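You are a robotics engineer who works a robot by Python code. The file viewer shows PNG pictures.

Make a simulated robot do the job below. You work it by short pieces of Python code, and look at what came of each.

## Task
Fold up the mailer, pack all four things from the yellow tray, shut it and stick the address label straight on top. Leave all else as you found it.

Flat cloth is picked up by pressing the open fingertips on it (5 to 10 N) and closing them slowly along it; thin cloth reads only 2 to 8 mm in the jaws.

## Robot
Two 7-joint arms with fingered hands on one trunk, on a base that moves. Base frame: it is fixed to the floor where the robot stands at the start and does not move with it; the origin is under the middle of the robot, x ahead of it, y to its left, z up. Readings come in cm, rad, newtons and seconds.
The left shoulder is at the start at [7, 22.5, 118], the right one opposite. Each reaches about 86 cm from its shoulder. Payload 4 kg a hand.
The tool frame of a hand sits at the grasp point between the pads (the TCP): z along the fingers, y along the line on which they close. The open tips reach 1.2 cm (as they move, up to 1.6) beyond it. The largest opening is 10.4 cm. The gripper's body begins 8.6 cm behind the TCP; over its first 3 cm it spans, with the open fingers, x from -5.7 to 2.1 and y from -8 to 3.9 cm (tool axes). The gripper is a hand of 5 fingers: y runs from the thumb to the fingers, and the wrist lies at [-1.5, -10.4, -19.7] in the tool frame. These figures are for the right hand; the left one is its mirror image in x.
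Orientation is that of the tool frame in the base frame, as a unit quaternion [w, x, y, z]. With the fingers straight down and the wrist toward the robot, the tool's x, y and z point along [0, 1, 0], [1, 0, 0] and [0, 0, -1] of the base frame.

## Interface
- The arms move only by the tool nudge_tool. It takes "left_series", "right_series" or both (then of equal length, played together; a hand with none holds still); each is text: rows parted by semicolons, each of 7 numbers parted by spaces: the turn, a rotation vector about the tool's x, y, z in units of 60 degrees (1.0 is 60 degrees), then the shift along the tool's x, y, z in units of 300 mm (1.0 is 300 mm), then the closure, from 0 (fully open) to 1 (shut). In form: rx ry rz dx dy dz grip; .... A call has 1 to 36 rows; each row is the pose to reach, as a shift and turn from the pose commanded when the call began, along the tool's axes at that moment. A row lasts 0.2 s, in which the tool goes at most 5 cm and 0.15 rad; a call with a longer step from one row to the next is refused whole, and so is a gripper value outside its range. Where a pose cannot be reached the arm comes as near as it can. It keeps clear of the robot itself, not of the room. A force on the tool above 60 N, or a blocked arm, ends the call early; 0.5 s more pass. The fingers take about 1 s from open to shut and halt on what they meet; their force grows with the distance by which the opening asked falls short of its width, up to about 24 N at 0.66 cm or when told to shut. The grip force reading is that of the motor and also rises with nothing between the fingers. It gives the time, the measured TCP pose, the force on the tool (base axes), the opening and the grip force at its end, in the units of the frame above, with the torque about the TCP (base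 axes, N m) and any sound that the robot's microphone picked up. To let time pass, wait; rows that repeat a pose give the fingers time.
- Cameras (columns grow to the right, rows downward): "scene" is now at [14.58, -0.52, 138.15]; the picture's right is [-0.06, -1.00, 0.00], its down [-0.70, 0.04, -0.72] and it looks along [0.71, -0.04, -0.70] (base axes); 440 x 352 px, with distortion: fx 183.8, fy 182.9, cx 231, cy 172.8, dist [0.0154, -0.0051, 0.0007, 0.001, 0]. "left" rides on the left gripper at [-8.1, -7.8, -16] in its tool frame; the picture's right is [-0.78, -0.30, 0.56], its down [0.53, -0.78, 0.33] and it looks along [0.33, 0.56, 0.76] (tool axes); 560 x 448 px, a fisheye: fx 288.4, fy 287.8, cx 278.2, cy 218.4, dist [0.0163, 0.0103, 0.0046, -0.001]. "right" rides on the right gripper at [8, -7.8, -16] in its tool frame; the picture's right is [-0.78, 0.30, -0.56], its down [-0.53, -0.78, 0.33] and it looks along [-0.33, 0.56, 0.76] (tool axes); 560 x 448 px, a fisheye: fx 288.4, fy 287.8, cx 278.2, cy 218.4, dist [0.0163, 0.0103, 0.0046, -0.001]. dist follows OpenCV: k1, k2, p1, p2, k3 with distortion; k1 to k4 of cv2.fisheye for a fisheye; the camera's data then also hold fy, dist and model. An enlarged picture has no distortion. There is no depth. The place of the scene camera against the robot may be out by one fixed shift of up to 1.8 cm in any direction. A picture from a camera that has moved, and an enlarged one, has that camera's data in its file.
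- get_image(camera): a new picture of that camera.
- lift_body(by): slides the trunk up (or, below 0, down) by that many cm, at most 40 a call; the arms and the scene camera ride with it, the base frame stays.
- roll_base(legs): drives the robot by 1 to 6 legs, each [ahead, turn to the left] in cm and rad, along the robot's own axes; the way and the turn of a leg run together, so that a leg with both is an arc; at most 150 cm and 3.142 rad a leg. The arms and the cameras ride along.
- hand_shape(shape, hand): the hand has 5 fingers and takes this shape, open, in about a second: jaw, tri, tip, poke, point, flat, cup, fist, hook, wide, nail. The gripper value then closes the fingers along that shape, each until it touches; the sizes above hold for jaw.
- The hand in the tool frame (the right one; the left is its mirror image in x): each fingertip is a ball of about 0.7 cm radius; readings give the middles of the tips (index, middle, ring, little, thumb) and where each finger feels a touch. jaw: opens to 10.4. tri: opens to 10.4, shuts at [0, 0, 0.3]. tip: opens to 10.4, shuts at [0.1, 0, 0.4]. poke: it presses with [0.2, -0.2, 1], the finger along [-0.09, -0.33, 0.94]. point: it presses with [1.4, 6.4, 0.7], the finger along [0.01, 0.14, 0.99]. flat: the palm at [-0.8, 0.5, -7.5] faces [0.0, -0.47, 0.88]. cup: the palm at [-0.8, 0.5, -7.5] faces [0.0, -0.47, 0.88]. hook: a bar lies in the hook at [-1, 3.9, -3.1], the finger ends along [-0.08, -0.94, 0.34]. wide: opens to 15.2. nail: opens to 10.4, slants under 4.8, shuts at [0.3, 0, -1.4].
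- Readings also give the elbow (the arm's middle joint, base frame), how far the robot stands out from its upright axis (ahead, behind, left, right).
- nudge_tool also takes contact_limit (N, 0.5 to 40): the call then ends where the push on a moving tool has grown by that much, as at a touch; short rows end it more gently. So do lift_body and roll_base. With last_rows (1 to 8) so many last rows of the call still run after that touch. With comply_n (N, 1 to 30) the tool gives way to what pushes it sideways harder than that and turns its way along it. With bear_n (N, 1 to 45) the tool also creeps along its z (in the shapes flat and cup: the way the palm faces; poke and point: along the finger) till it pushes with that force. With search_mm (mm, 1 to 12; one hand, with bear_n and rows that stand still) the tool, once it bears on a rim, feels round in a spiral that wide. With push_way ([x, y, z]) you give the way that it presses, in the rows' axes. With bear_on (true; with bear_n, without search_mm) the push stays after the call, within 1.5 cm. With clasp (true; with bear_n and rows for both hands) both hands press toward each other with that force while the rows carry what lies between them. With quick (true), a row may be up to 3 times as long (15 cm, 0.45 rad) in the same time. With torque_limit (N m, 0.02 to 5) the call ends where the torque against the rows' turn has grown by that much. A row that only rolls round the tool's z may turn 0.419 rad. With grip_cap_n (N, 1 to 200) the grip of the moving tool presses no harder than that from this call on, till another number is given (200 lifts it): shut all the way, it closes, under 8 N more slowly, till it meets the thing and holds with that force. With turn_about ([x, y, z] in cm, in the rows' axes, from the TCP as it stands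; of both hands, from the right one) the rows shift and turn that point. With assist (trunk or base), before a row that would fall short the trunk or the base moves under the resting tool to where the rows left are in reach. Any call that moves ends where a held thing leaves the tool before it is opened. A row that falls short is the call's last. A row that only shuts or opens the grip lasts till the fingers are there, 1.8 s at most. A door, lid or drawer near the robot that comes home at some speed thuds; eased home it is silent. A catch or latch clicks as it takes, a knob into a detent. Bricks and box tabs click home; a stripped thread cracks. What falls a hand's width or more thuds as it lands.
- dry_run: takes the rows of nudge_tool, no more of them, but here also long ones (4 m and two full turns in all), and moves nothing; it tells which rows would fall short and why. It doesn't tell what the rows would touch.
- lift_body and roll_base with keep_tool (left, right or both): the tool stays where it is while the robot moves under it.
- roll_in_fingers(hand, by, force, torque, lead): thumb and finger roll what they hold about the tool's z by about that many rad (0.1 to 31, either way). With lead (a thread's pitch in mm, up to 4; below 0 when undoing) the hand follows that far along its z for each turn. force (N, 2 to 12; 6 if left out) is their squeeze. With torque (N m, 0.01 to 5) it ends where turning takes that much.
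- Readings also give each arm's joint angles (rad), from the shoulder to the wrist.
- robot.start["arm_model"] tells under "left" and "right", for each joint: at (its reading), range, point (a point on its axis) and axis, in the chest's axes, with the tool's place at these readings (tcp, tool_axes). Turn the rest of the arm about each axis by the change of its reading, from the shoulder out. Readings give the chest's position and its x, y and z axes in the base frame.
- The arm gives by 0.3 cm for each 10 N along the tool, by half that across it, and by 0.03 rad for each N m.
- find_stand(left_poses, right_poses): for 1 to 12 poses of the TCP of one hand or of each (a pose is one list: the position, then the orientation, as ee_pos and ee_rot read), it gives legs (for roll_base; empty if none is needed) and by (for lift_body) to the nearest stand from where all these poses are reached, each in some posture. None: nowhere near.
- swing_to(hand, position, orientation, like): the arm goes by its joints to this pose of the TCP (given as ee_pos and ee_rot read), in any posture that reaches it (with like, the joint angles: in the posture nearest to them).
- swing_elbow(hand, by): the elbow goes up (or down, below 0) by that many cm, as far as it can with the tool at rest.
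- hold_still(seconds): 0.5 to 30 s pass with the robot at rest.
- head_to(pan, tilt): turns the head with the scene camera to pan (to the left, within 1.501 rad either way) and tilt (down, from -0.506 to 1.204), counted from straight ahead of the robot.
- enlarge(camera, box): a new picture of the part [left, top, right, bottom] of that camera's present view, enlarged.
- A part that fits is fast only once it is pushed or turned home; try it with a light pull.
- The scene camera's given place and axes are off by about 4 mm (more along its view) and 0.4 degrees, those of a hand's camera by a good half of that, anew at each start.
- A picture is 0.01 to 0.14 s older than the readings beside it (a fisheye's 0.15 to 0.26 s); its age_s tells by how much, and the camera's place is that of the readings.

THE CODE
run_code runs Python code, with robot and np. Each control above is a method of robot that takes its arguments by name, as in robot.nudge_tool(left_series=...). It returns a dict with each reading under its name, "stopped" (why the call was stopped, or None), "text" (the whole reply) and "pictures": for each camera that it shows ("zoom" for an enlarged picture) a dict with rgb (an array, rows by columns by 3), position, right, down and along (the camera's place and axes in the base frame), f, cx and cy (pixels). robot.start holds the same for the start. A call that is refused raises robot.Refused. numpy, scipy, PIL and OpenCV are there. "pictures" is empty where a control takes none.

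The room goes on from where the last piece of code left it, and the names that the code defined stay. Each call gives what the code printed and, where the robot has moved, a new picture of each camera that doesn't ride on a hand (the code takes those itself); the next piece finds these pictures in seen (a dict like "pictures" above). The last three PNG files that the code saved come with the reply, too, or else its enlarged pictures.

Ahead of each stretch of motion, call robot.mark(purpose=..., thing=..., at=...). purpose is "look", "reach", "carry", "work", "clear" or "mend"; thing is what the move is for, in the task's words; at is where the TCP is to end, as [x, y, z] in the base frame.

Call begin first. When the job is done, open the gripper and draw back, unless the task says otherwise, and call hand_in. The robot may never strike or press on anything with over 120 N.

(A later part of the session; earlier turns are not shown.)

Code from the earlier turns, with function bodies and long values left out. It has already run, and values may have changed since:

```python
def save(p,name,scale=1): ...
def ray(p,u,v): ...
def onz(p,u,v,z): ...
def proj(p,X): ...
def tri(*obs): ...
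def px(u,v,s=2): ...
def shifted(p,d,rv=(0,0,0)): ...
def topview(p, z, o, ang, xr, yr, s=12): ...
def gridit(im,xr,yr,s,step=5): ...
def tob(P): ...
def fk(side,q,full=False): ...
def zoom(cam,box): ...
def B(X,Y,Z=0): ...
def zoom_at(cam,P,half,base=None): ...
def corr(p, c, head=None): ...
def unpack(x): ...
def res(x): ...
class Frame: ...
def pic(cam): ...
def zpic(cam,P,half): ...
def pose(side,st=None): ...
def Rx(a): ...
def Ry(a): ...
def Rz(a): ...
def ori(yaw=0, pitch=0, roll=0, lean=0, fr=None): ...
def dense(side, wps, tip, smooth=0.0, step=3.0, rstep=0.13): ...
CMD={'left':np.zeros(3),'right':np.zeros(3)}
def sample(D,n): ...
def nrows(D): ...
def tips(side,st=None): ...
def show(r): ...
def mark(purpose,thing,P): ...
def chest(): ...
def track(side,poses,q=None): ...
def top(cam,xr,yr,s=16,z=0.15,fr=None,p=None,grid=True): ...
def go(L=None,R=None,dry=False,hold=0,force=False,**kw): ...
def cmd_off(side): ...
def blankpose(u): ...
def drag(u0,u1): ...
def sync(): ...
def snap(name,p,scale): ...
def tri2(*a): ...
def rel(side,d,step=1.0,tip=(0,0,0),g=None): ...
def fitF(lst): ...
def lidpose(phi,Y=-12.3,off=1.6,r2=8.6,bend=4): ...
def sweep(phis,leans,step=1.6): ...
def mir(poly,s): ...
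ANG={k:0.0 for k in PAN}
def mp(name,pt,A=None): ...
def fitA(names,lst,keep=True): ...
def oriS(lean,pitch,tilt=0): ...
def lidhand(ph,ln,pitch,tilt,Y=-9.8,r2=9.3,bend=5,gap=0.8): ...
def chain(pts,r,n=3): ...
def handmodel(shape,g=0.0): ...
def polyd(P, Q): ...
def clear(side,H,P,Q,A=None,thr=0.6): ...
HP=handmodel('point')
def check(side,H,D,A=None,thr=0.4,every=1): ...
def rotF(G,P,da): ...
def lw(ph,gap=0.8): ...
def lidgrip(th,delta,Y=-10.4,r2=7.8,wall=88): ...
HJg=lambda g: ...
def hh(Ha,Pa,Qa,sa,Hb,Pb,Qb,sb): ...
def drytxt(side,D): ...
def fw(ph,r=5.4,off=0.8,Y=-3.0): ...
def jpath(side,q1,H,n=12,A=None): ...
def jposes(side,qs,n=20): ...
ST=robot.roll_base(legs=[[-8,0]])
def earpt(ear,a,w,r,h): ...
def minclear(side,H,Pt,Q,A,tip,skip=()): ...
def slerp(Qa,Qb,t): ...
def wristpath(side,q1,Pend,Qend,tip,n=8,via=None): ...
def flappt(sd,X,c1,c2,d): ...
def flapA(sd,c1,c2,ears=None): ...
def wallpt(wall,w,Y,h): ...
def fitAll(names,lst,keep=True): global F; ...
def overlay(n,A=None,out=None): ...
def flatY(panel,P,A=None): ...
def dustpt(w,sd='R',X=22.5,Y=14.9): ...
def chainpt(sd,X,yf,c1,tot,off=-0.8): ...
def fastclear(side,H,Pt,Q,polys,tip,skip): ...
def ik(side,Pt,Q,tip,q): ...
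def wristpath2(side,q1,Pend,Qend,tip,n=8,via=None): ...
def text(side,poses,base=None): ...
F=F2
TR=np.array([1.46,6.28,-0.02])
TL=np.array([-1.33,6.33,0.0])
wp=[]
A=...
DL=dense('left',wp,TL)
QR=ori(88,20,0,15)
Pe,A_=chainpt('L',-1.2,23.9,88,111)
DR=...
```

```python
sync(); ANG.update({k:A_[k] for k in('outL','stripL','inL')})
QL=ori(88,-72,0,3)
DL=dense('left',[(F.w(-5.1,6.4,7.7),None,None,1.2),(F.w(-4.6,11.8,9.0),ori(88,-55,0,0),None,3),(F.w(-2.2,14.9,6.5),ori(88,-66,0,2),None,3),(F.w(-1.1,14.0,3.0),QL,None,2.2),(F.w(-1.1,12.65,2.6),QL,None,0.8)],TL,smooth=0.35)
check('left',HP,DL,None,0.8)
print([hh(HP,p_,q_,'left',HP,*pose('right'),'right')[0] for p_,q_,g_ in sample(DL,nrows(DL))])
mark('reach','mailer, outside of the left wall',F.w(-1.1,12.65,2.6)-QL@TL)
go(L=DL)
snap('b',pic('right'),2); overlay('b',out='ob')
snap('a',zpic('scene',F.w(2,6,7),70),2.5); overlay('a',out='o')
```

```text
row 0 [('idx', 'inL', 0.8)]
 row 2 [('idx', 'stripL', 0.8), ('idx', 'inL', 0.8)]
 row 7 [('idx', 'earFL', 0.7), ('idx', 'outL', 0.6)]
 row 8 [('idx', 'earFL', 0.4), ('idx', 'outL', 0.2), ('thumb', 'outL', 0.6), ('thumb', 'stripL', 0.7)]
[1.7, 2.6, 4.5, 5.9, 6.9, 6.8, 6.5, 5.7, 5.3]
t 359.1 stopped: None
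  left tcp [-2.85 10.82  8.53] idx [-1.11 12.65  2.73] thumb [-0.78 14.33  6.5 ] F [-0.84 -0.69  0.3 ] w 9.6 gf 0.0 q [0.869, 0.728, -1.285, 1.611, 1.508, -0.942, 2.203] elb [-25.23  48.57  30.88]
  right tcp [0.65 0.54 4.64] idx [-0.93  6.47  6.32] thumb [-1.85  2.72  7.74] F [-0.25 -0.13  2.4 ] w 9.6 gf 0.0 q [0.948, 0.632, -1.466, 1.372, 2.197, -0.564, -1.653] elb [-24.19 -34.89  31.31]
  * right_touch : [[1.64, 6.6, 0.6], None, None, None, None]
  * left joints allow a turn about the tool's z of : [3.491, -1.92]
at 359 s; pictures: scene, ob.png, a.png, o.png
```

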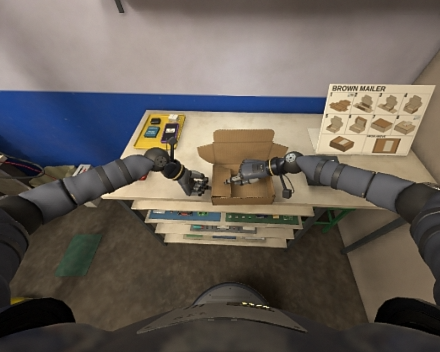

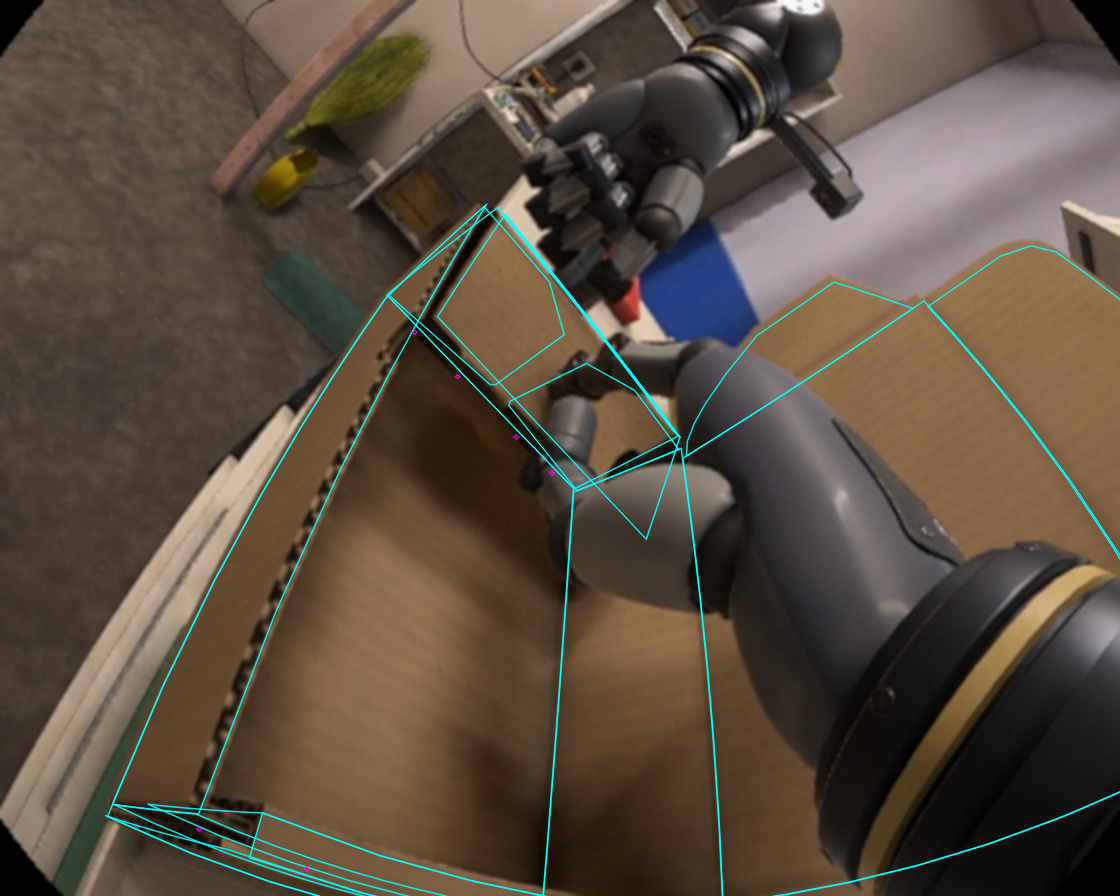

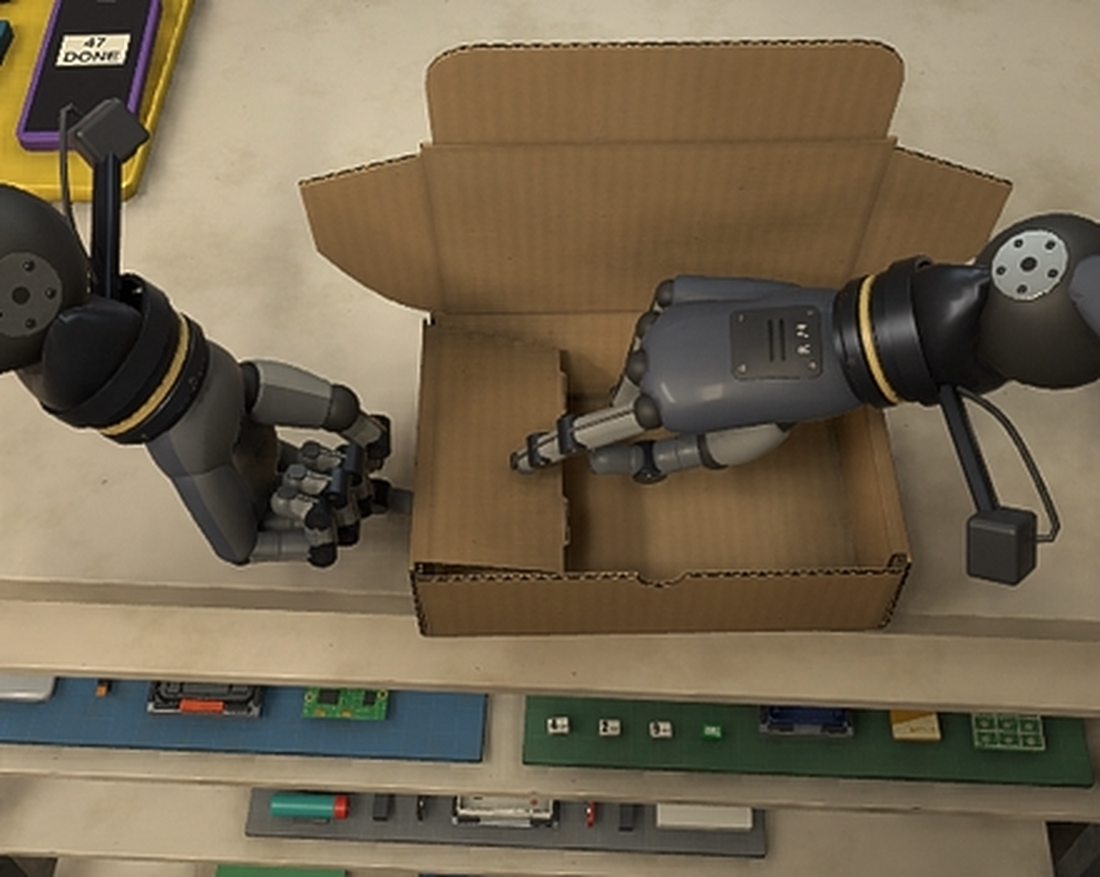

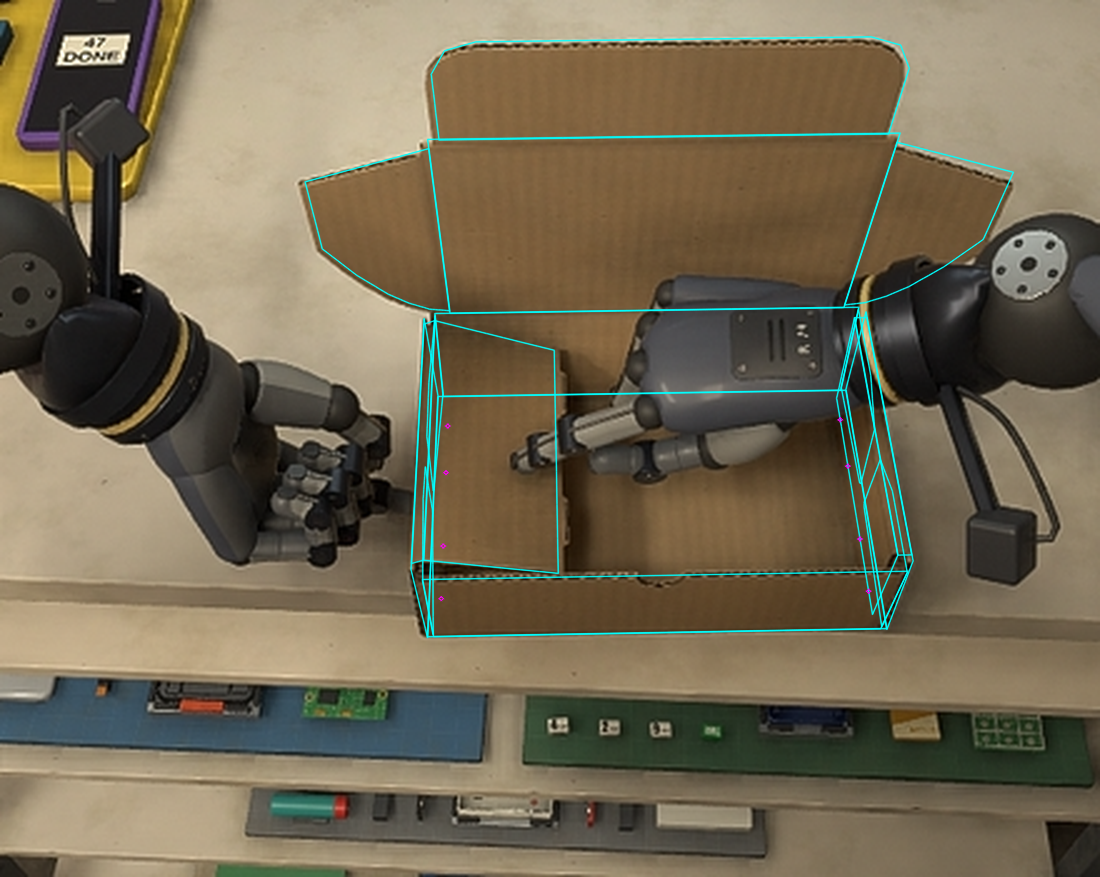

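```python
sync(); print(CMD,ST['right_fingertips'][0],ST['left_fingertips'][0])
F=Frame(F.w(-0.05,0.1,0),F.a)
print(flatY('inL',tips('right')[0]))
wp=[]
for tot in(120,130,140,150,160,170,176):
    P_,A_=chainpt('L',-1.0,np.interp(tot,[111,176],[23.65,23.4]),89,tot); wp.append((F.w(P_),QR,None,0.7)); print(tot,P_.round(2))
DR=dense('right',wp,TR)
DL=dense('left',[(F.w(-1.0,12.38,2.6),QL,None,0.2),(None,None,None,None)]+[(F.w(-1.0,12.38,2.6),QL,None,0.2)],TL)
mark('work','mailer, press the left inner wall against the ears',wp[-1][0]-QR@TR)
go(L=DL,R=DR,contact_limit=12)
snap('b',pic('right'),2); overlay('b',A_,out='ob')
snap('a',zpic('scene',F.w(2,6,7),70),2.5); overlay('a',A_,out='o')
```

```text
{'left': array([0., 0., 0.]), 'right': array([ 0.01, -0.17, -0.07])} [1.31, 6.23, 0.04] [-1.4, 6.17, 0.01]
(np.float64(23.85), np.float64(0.06289602712094385))
120 [-1.    6.63  5.6 ]
130 [-1.    6.97  4.82]
140 [-1.    7.44  4.11]
150 [-1.    8.02  3.5 ]
160 [-1.    8.67  3.06]
170 [-1.    9.39  2.75]
176 [-1.    9.84  2.63]
t 361.9 stopped: None
  left tcp [-2.58 10.53  8.71] idx [-0.79 12.7   2.71] thumb [-0.51 14.09  6.77] F [-0.64  6.47  1.2 ] w 0.0 gf 0.0 q [0.876, 0.726, -1.29, 1.62, 1.48, -0.944, 2.232] elb [-24.93  48.37  30.81]
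  right tcp [0.65 3.67 1.15] idx [-0.79  9.01  2.66] thumb [-1.86  5.79  4.29] F [ 0.1  -7.56  4.7 ] w 9.6 gf 0.0 q [0.867, 0.506, -1.417, 1.232, 2.194, -0.572, -1.735] elb [-24.02 -31.44  28.32]
  * left_touch : [[-1.47, 6.25, 0.3], None, None, None, None]
  * right_touch : [[1.39, 6.18, 0.72], None, None, None, None]
  * left joints allow a turn about the tool's z of : [3.491, -1.92]
  * right joints allow a turn about the tool's z of : [1.222, -2.443]
at 362 s; pictures: scene, ob.png, a.png, o.png
```

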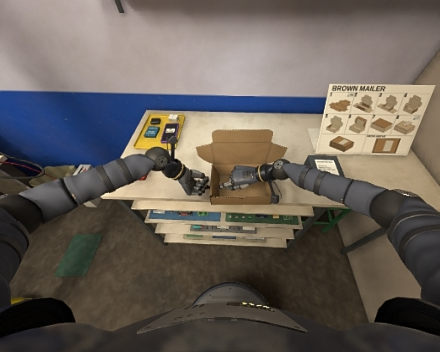

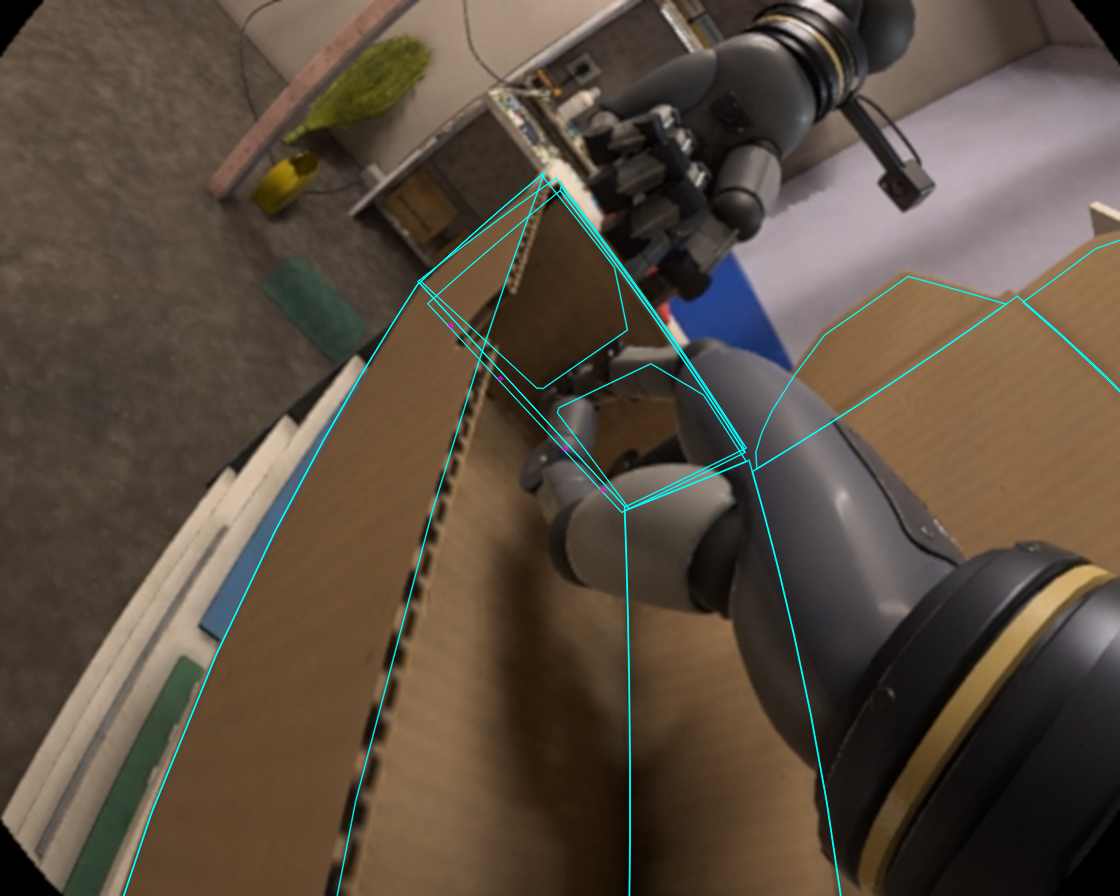

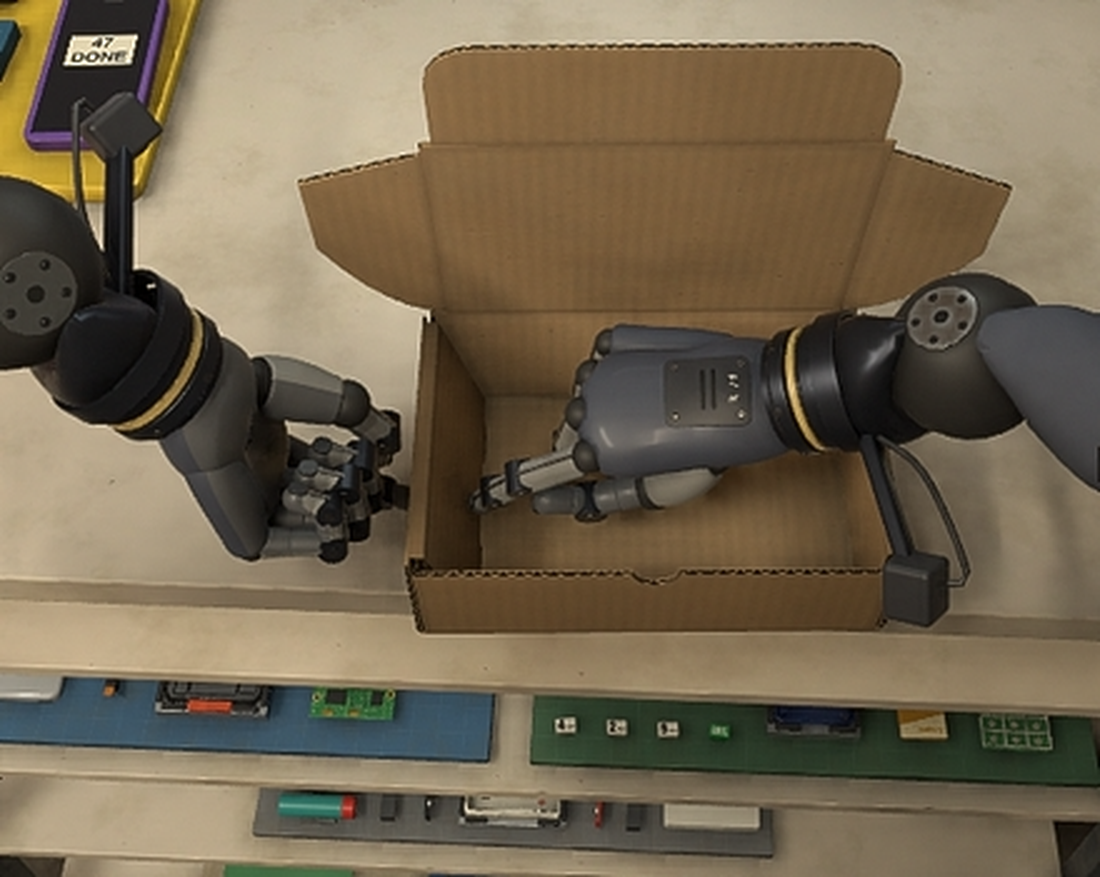

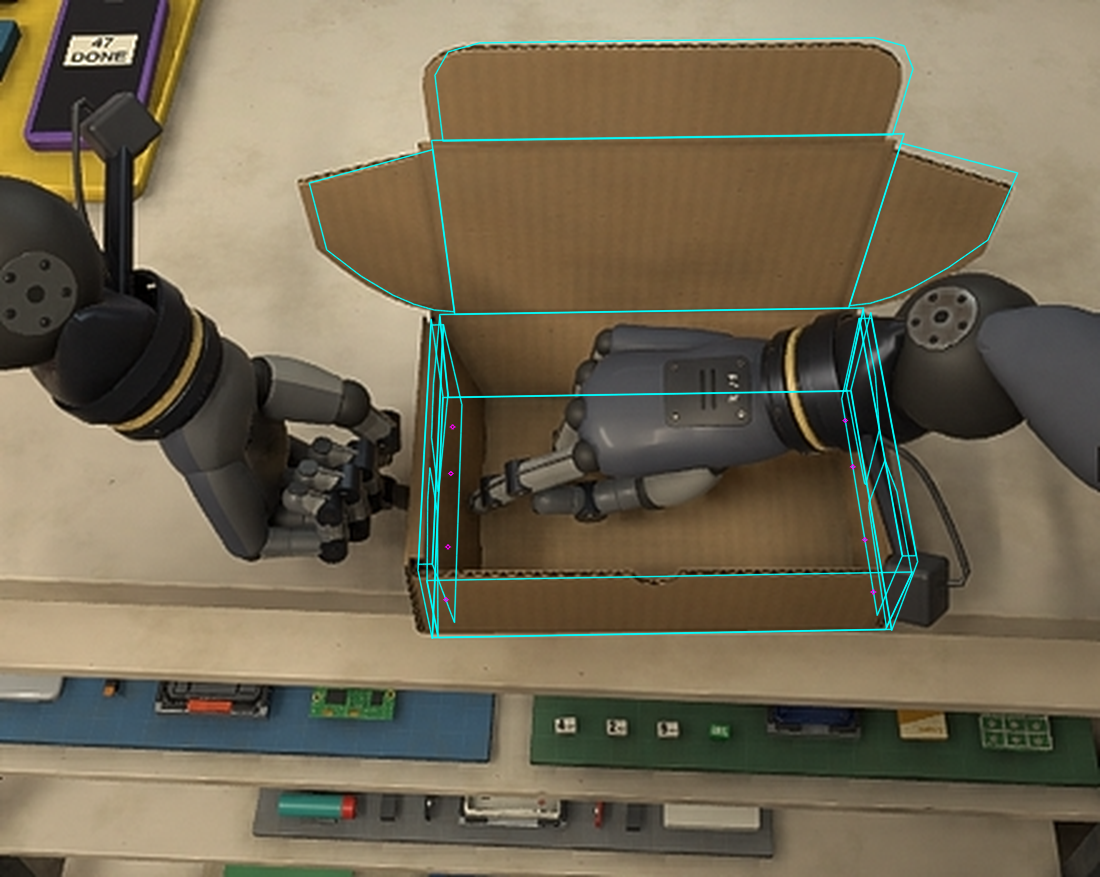

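```python
sync(); print(CMD)
mark('work','mailer, press the left inner wall against the ears',pose('right')[0]+F.R@np.array([0,1.3,0.1]))
go(L=rel('left',(0,-0.9,0.0),0.2),R=rel('right',(0,1.5,0.1),0.3),contact_limit=15)
snap('b',pic('right'),2)
snap('a',zpic('scene',F.w(0,8,4),45),2.5); overlay('a',A_,out='o')
```

```text
{'left': array([ 0.03, -0.19, -0.14]), 'right': array([-0.  ,  0.26, -0.34])}
t 363.8 stopped: None
  left tcp [-2.52 10.45  8.51] idx [-0.84 12.69  2.57] thumb [-0.5  14.08  6.65] F [ 0.45 15.23  0.2 ] w 0.0 gf 0.0 q [0.89, 0.716, -1.3, 1.628, 1.445, -0.958, 2.279] elb [-24.99  48.03  31.37]
  right tcp [0.77 4.73 0.81] idx [-1.01 10.61  2.53] thumb [-1.73  6.87  3.93] F [  1.35 -15.15  -0.3 ] w 9.6 gf 0.1 q [0.89, 0.483, -1.457, 1.223, 2.203, -0.543, -1.723] elb [-23.24 -30.64  28.23]
  * left_touch : [[-1.42, 6.25, 0.27], None, None, None, None]
  * right_touch : [[1.14, 6.82, 0.46], None, None, None, None]
  * left joints allow a turn about the tool's z of : [3.491, -1.92]
  * right joints allow a turn about the tool's z of : [1.222, -2.443]
at 364 s; pictures: scene, b.png, a.png, o.png
```

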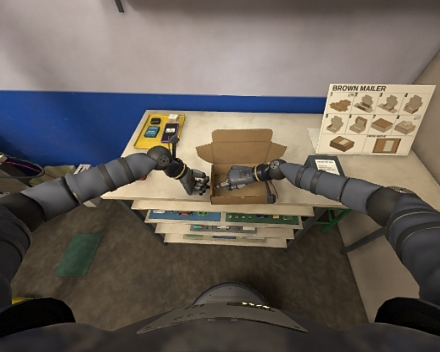

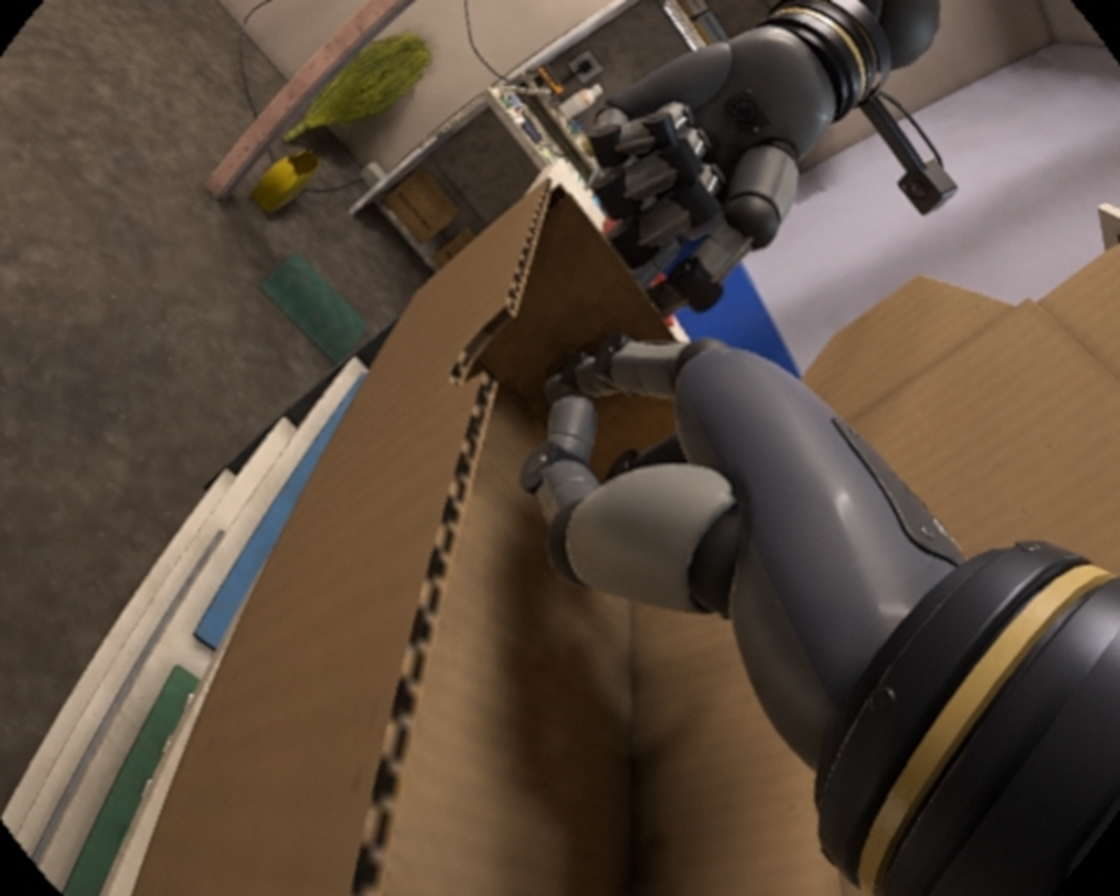

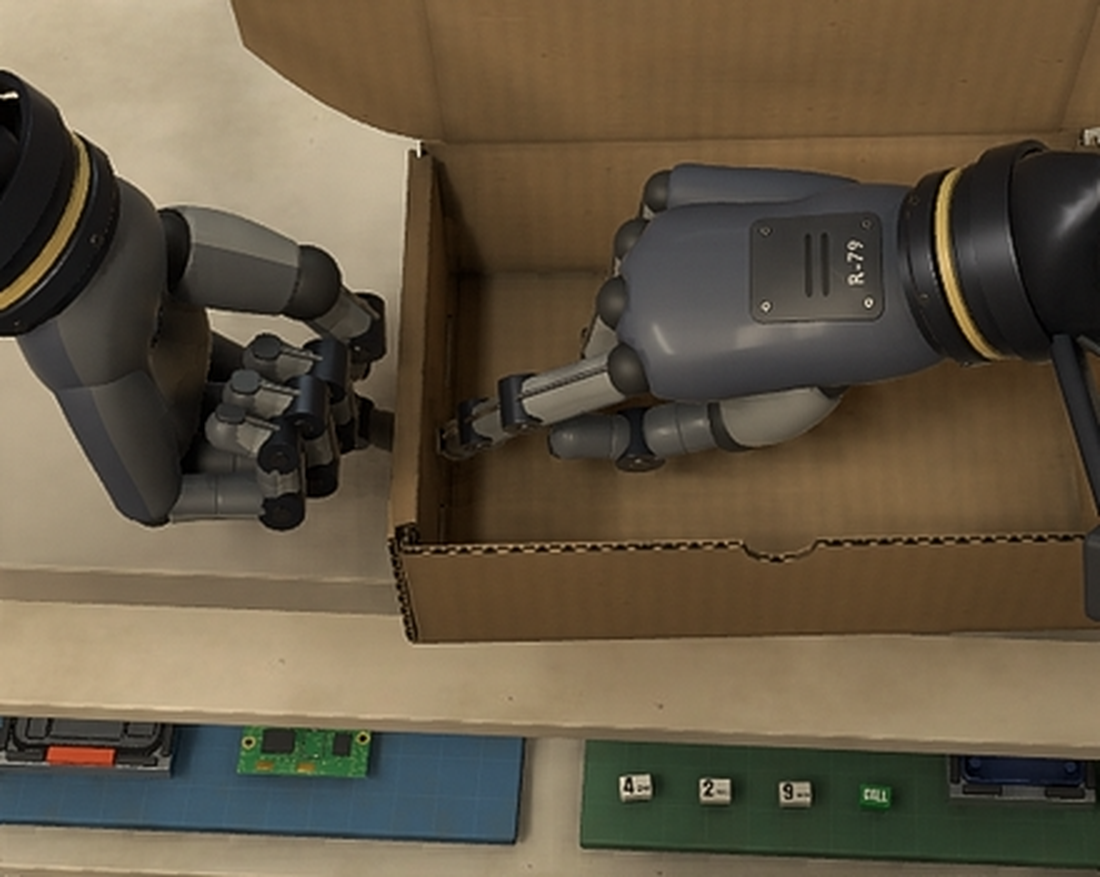

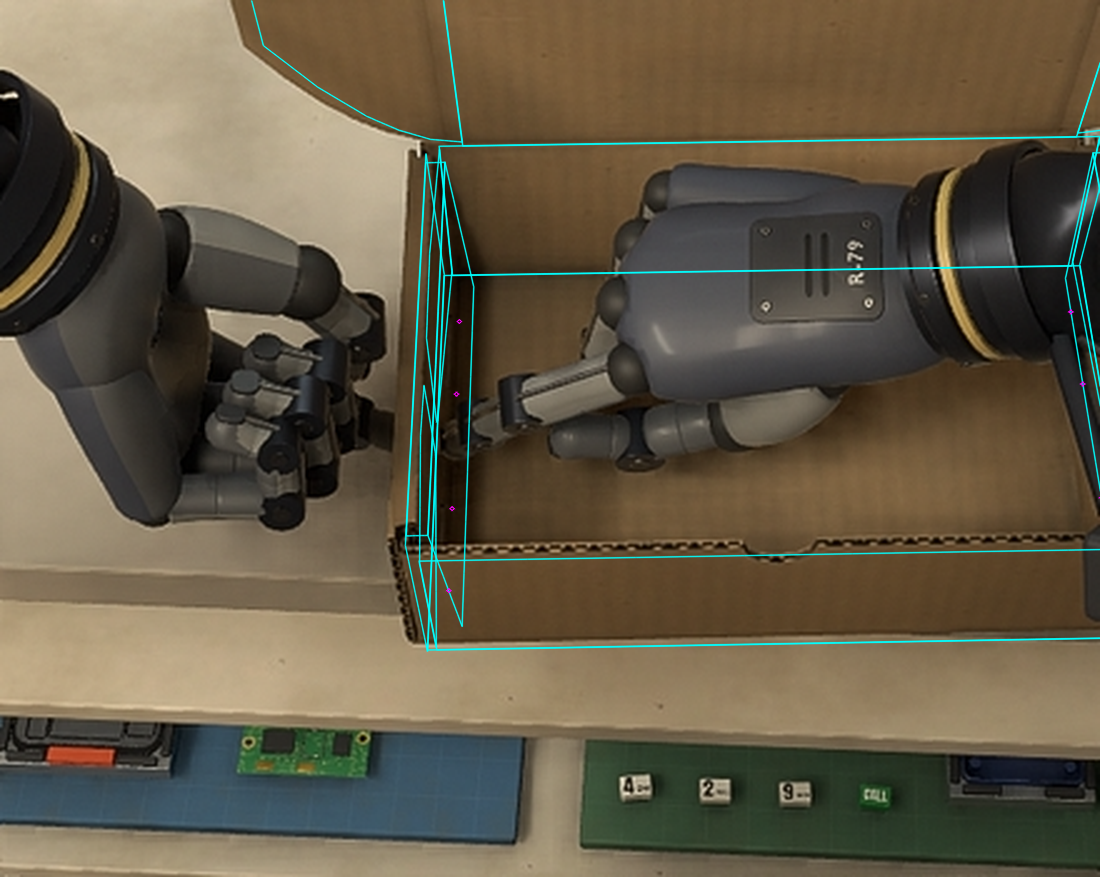

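```python
fitAll(['front'],[('a',414,641,'floor',(-7.5,11.55)),('a',402,549,'front',(-14.25,11.25)),('a',424,146,'back',(14.25,11.25)),('a',243,45,'dustL',(20.4,16.3)),('a',1082,133,'lid',(14.25,-10.45)),('a',779,543,'front',(-14.25,0))])
ANG['outL']=ANG['stripL']=ANG['inL']=90; ANG['earFL']=ANG['earBL']=90
sync(); print(CMD,tips('left')[0],tips('right')[0])
pr,Qr=pose('right'); p0=pr+CMD['right']+Qr@TR; print(F.b(p0))
QR2=ori(88,14,0,14)
b0=F.b(p0)
DR=dense('right',[(F.w(b0[0],b0[1]-0.25,1.3),QR2,None,0.35),(F.w(b0[0],b0[1]-0.35,-0.2),QR2,None,0.25)],TR)
mark('work','mailer, hold the foot of the left inner wall',F.w(b0[0],b0[1]-0.35,0.8)-QR2@TR)
go(R=DR,contact_limit=13)
snap('a',zpic('scene',F.w(0,8,4),45),2.5); overlay('a',out='o')
```

```text
shift [ 0.05  0.42 -0.4 ] T [ 5.76 -5.52  0.  ] 2.98 {'front': 88.1} res [ -1.   5.   1.  -1.   4.  -3.   9.  -3. -17.   4.   2.   1.]
{'left': array([ 0.25, -0.96, -0.02]), 'right': array([-0.23,  0.62,  0.08])} [-0.98 12.27  2.57] [-1.13 10.18  2.53]
[-1.2  10.9   2.65]
t 366.5 stopped: None
  left tcp [-2.55  9.97  8.41] idx [-0.73 12.27  2.57] thumb [-0.55 13.61  6.55] F [ 0.48 17.8  -0.8 ] w 9.61 gf 0.0 q [0.888, 0.717, -1.3, 1.625, 1.445, -0.956, 2.276] elb [-25.08  47.49  30.99]
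  right tcp [ 0.67  3.95 -0.67] idx [-0.83 10.29  0.85] thumb [-1.74  6.39  2.31] F [ -0.04 -17.72  10.1 ] w 0.0 gf 0.0 q [0.925, 0.473, -1.543, 1.229, 2.124, -0.468, -1.597] elb [-22.3  -31.16  28.9 ]
  * left_touch : [[-1.42, 6.22, 0.26], None, None, None, None]
  * right_touch : [[1.24, 7.1, 0.28], None, None, None, None]
  * right joints allow a turn about the tool's z of : [1.047, -2.443]
  * heard : click, click
at 366 s; pictures: scene, a.png, o.png
```

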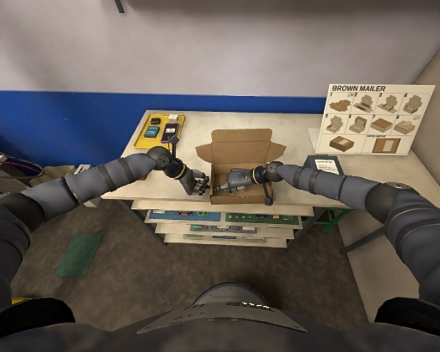

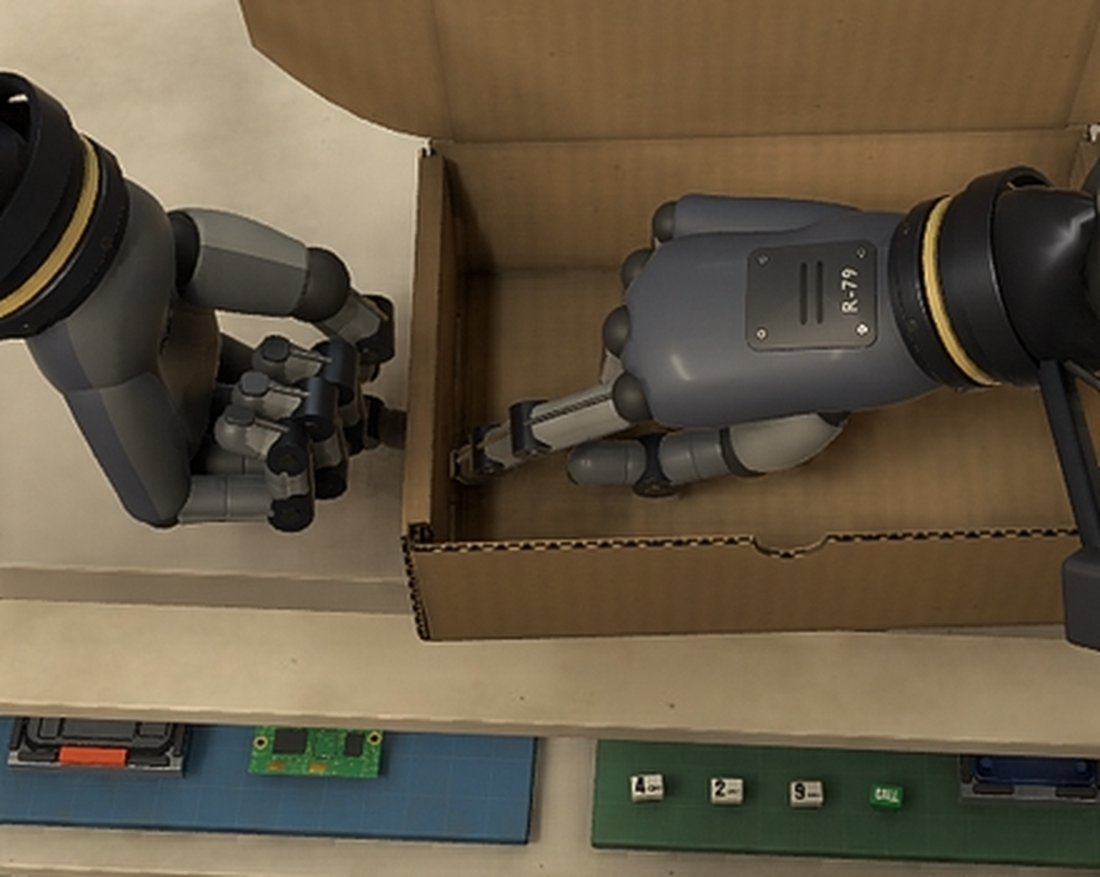

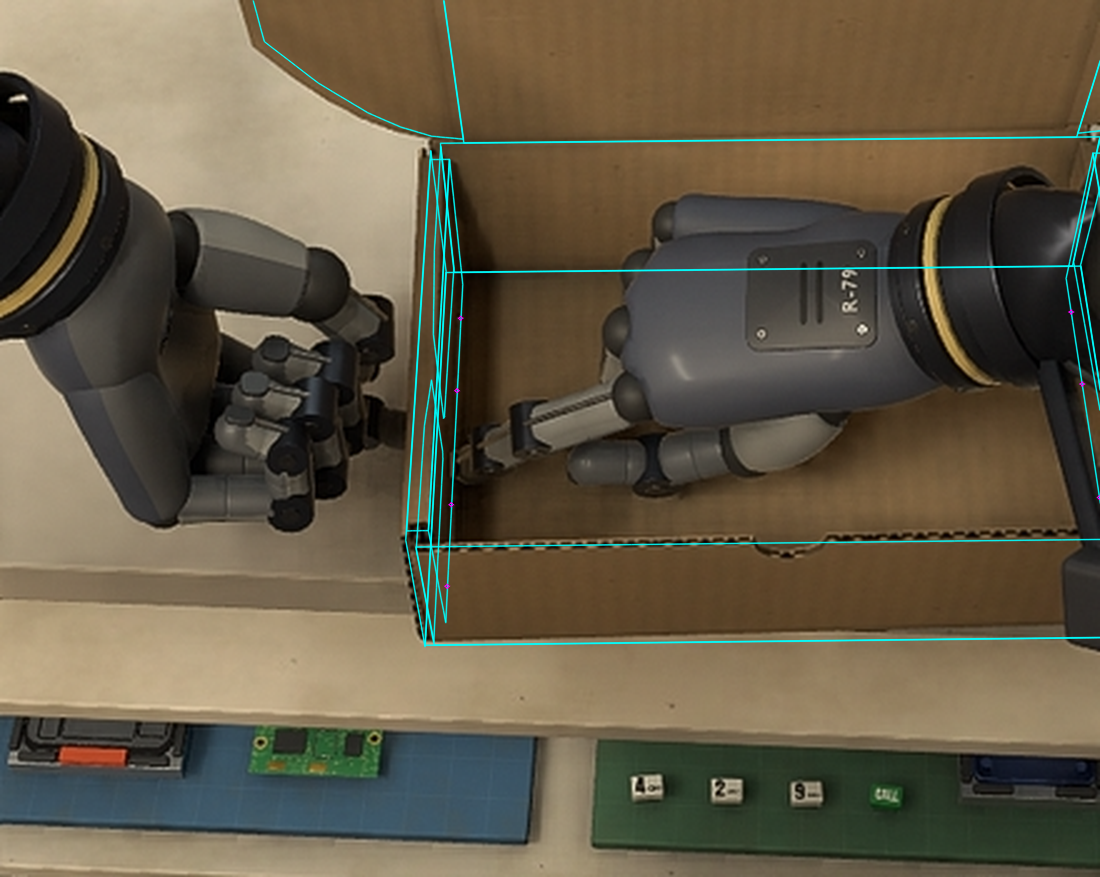

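```python
sync(); print(CMD)
mark('work','mailer, press the left wall top down',F.w(-1,10.2,7.6))
go(L=rel('left',(0,2.9,0.1),0.7),R=rel('right',(0,-0.75,0),0.2))
sync(); print(CMD)
snap('a',zpic('scene',F.w(0,8,4),45),2.5); overlay('a',out='o')
```

```text
{'left': array([ 0.14, -0.97,  0.08]), 'right': array([-0.41,  0.49, -0.7 ])}
t 368.2 stopped: None
  left tcp [-2.71 11.81  8.59] idx [-1.28 12.94  3.91] thumb [-0.65 15.35  6.59] F [-0.27  0.5   0.1 ] w 9.61 gf 0.1 q [0.86, 0.757, -1.267, 1.614, 1.522, -0.948, 2.171] elb [-26.15  48.84  31.06]
  right tcp [ 0.4   3.83 -0.89] idx [-1.16 10.53  0.88] thumb [-1.99  6.3   2.07] F [ 1.82 -0.54  6.2 ] w 0.0 gf 0.1 q [0.929, 0.478, -1.557, 1.237, 2.11, -0.457, -1.58] elb [-22.78 -31.52  28.86]
  * right_touch : [[1.49, 7.0, 0.1], None, None, None, None]
  * left joints allow a turn about the tool's z of : [3.491, -1.92]
  * right joints allow a turn about the tool's z of : [1.047, -2.443]
{'left': array([0., 0., 0.]), 'right': array([ 0.01, -0.06, -0.48])}
at 368 s; pictures: scene, a.png, o.png
```

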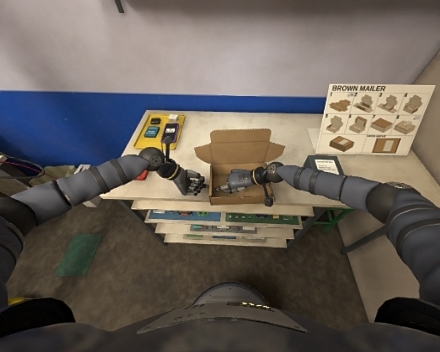

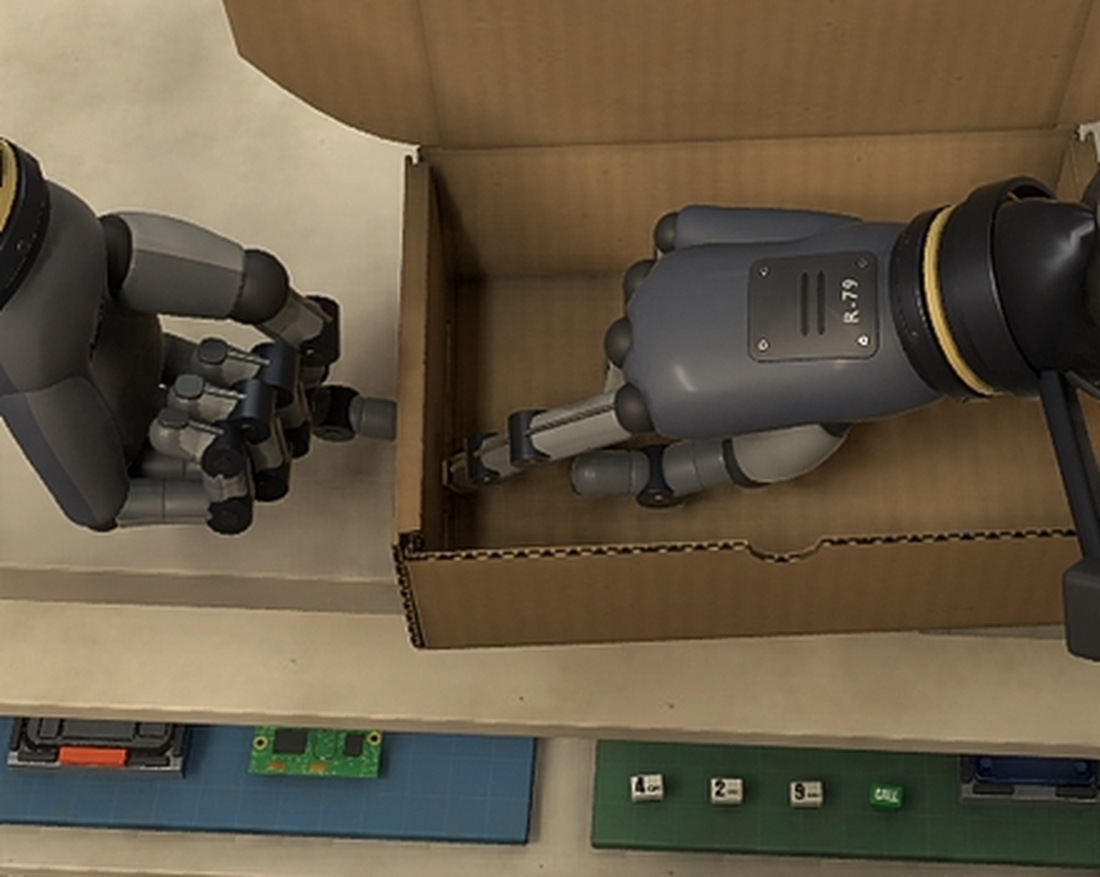

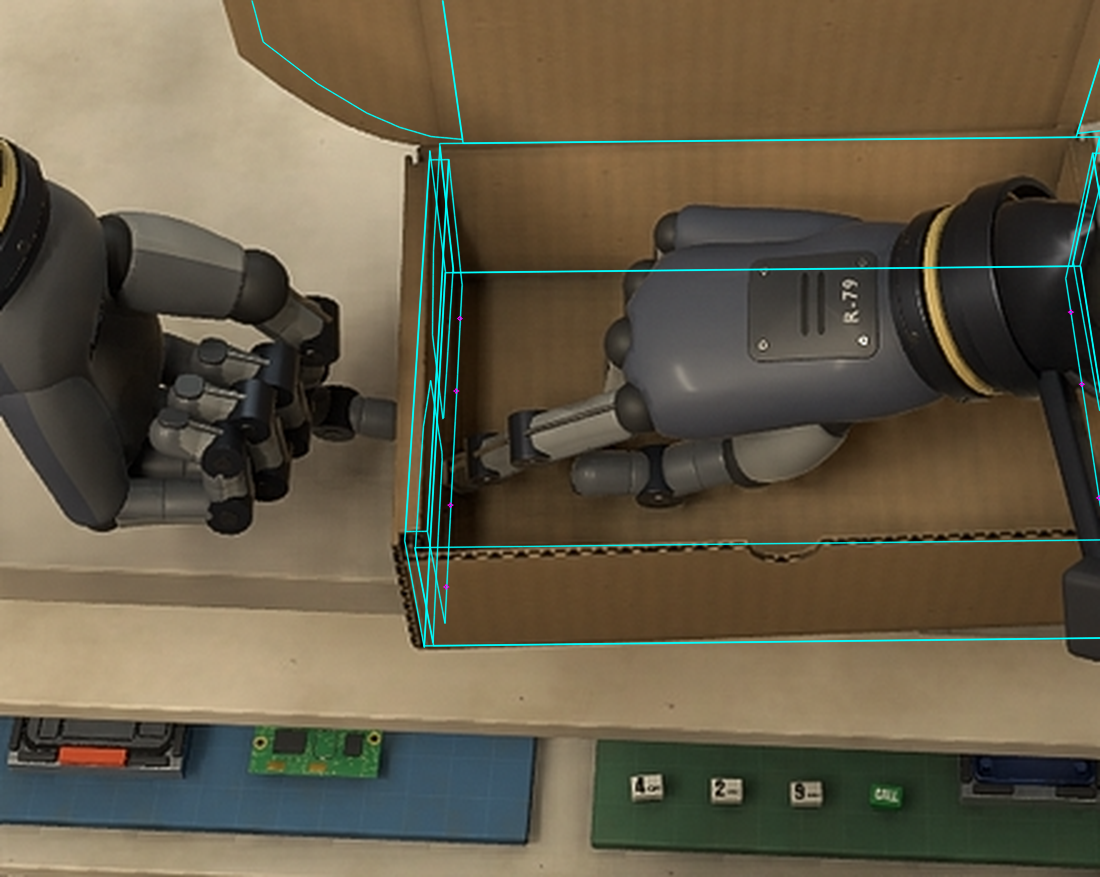

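```python
fitAll(['front'],[('a',418,647,'floor',(-7.5,11.55)),('a',405,556,'front',(-14.25,11.25)),('a',421,150,'back',(14.25,11.25)),('a',240,55,'dustL',(20.4,16.3)),('a',1076,128,'lid',(14.25,-10.45)),('a',784,545,'front',(-14.25,0)),('a',457,281,'floor',(7.4,10.85))])
print(tips('right')[0], ST['left_fingertips'][0])
TL=np.array([-1.41,6.3,0.0])
QL=ori(90,-82,0,3)
DL=dense('left',[(F.w(-0.6,15.0,4.5),ori(89,-76,0,3),None,1.6),(F.w(-0.3,14.0,9.0),QL,None,2.5),(F.w(-0.2,10.5,8.9),QL,None,2.0),(F.w(-0.2,10.4,8.3),QL,None,1.0)],TL,smooth=0.3)
check('left',HP,DL,None,0.7)
print([hh(HP,p_,q_,'left',HP,*pose('right'),'right')[0] for p_,q_,g_ in sample(DL,nrows(DL))])
go(L=DL); sync(); print(ST['left_fingertips'][0])
go(L=rel('left',(0,0,-2.6),0.35),contact_limit=22)
snap('a',zpic('scene',F.w(0,8,4),45),2.5)
```

```text
shift [-0.04  0.31  0.98] T [ 5.7  -5.21  0.  ] 3.96 {'front': 87.7} res [ -0.   5.   3.  -1.   5.  -1.   8.  -6. -14.   6.   2.   1.  -5.  -1.]
[-0.94 10.23  0.88] [-1.13, 4.87, 0.38]
 row 6 [('idx', 'outL', 0.7), ('idx', 'stripL', 0.7), ('idx', 'inL', 0.7)]
[3.5, 4.9, 5.7, 6.4, 5.4, 4.3, 3.9]
t 370.2 stopped: None
  left tcp [-1.92  9.52 14.38] idx [-0.2  10.45  8.28] thumb [ 0.06 12.69 11.78] F [ 0.26 -0.19 -0.4 ] w 0.01 gf 0.1 q [0.857, 0.787, -1.192, 1.676, 1.67, -0.897, 2.154] elb [-25.86  49.32  31.49]
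  right tcp [ 0.44  3.93 -0.64] idx [-0.9  10.19  0.65] thumb [-1.91  6.42  2.34] F [ 0.29  3.89 11.4 ] w 0.0 gf 0.1 q [0.93, 0.476, -1.553, 1.244, 2.114, -0.457, -1.576] elb [-22.68 -31.17  29.12]
  * right_touch : [[1.52, 6.37, 0.35], None, None, None, None]
  * left joints allow a turn about the tool's z of : [6.283, -1.92]
[-1.39, 6.25, -0.06]
t 372.5 stopped: None
  left tcp [-2.01  9.65 12.67] idx [-0.43 10.1   7.62] thumb [-0.01 12.83 10.1 ] F [-1.44  3.08 16.1 ] w 9.61 gf 0.1 q [0.827, 0.773, -1.196, 1.644, 1.656, -0.869, 2.117] elb [-26.24  49.    30.54]
  right tcp [ 0.3   3.83 -0.52] idx [-0.98  9.89  0.83] thumb [-2.05  6.33  2.46] F [ 0.78  4.47 10.3 ] w 0.0 gf 0.0 q [0.929, 0.475, -1.553, 1.243, 2.114, -0.457, -1.576] elb [-22.68 -31.17  29.12]
  * left_touch : [[-1.29, 5.93, -0.44], None, None, None, None]
  * right_touch : [[1.55, 6.25, 0.49], None, None, None, None]
  * left joints allow a turn about the tool's z of : [3.491, -1.92]
at 373 s; pictures: scene, a.png
```

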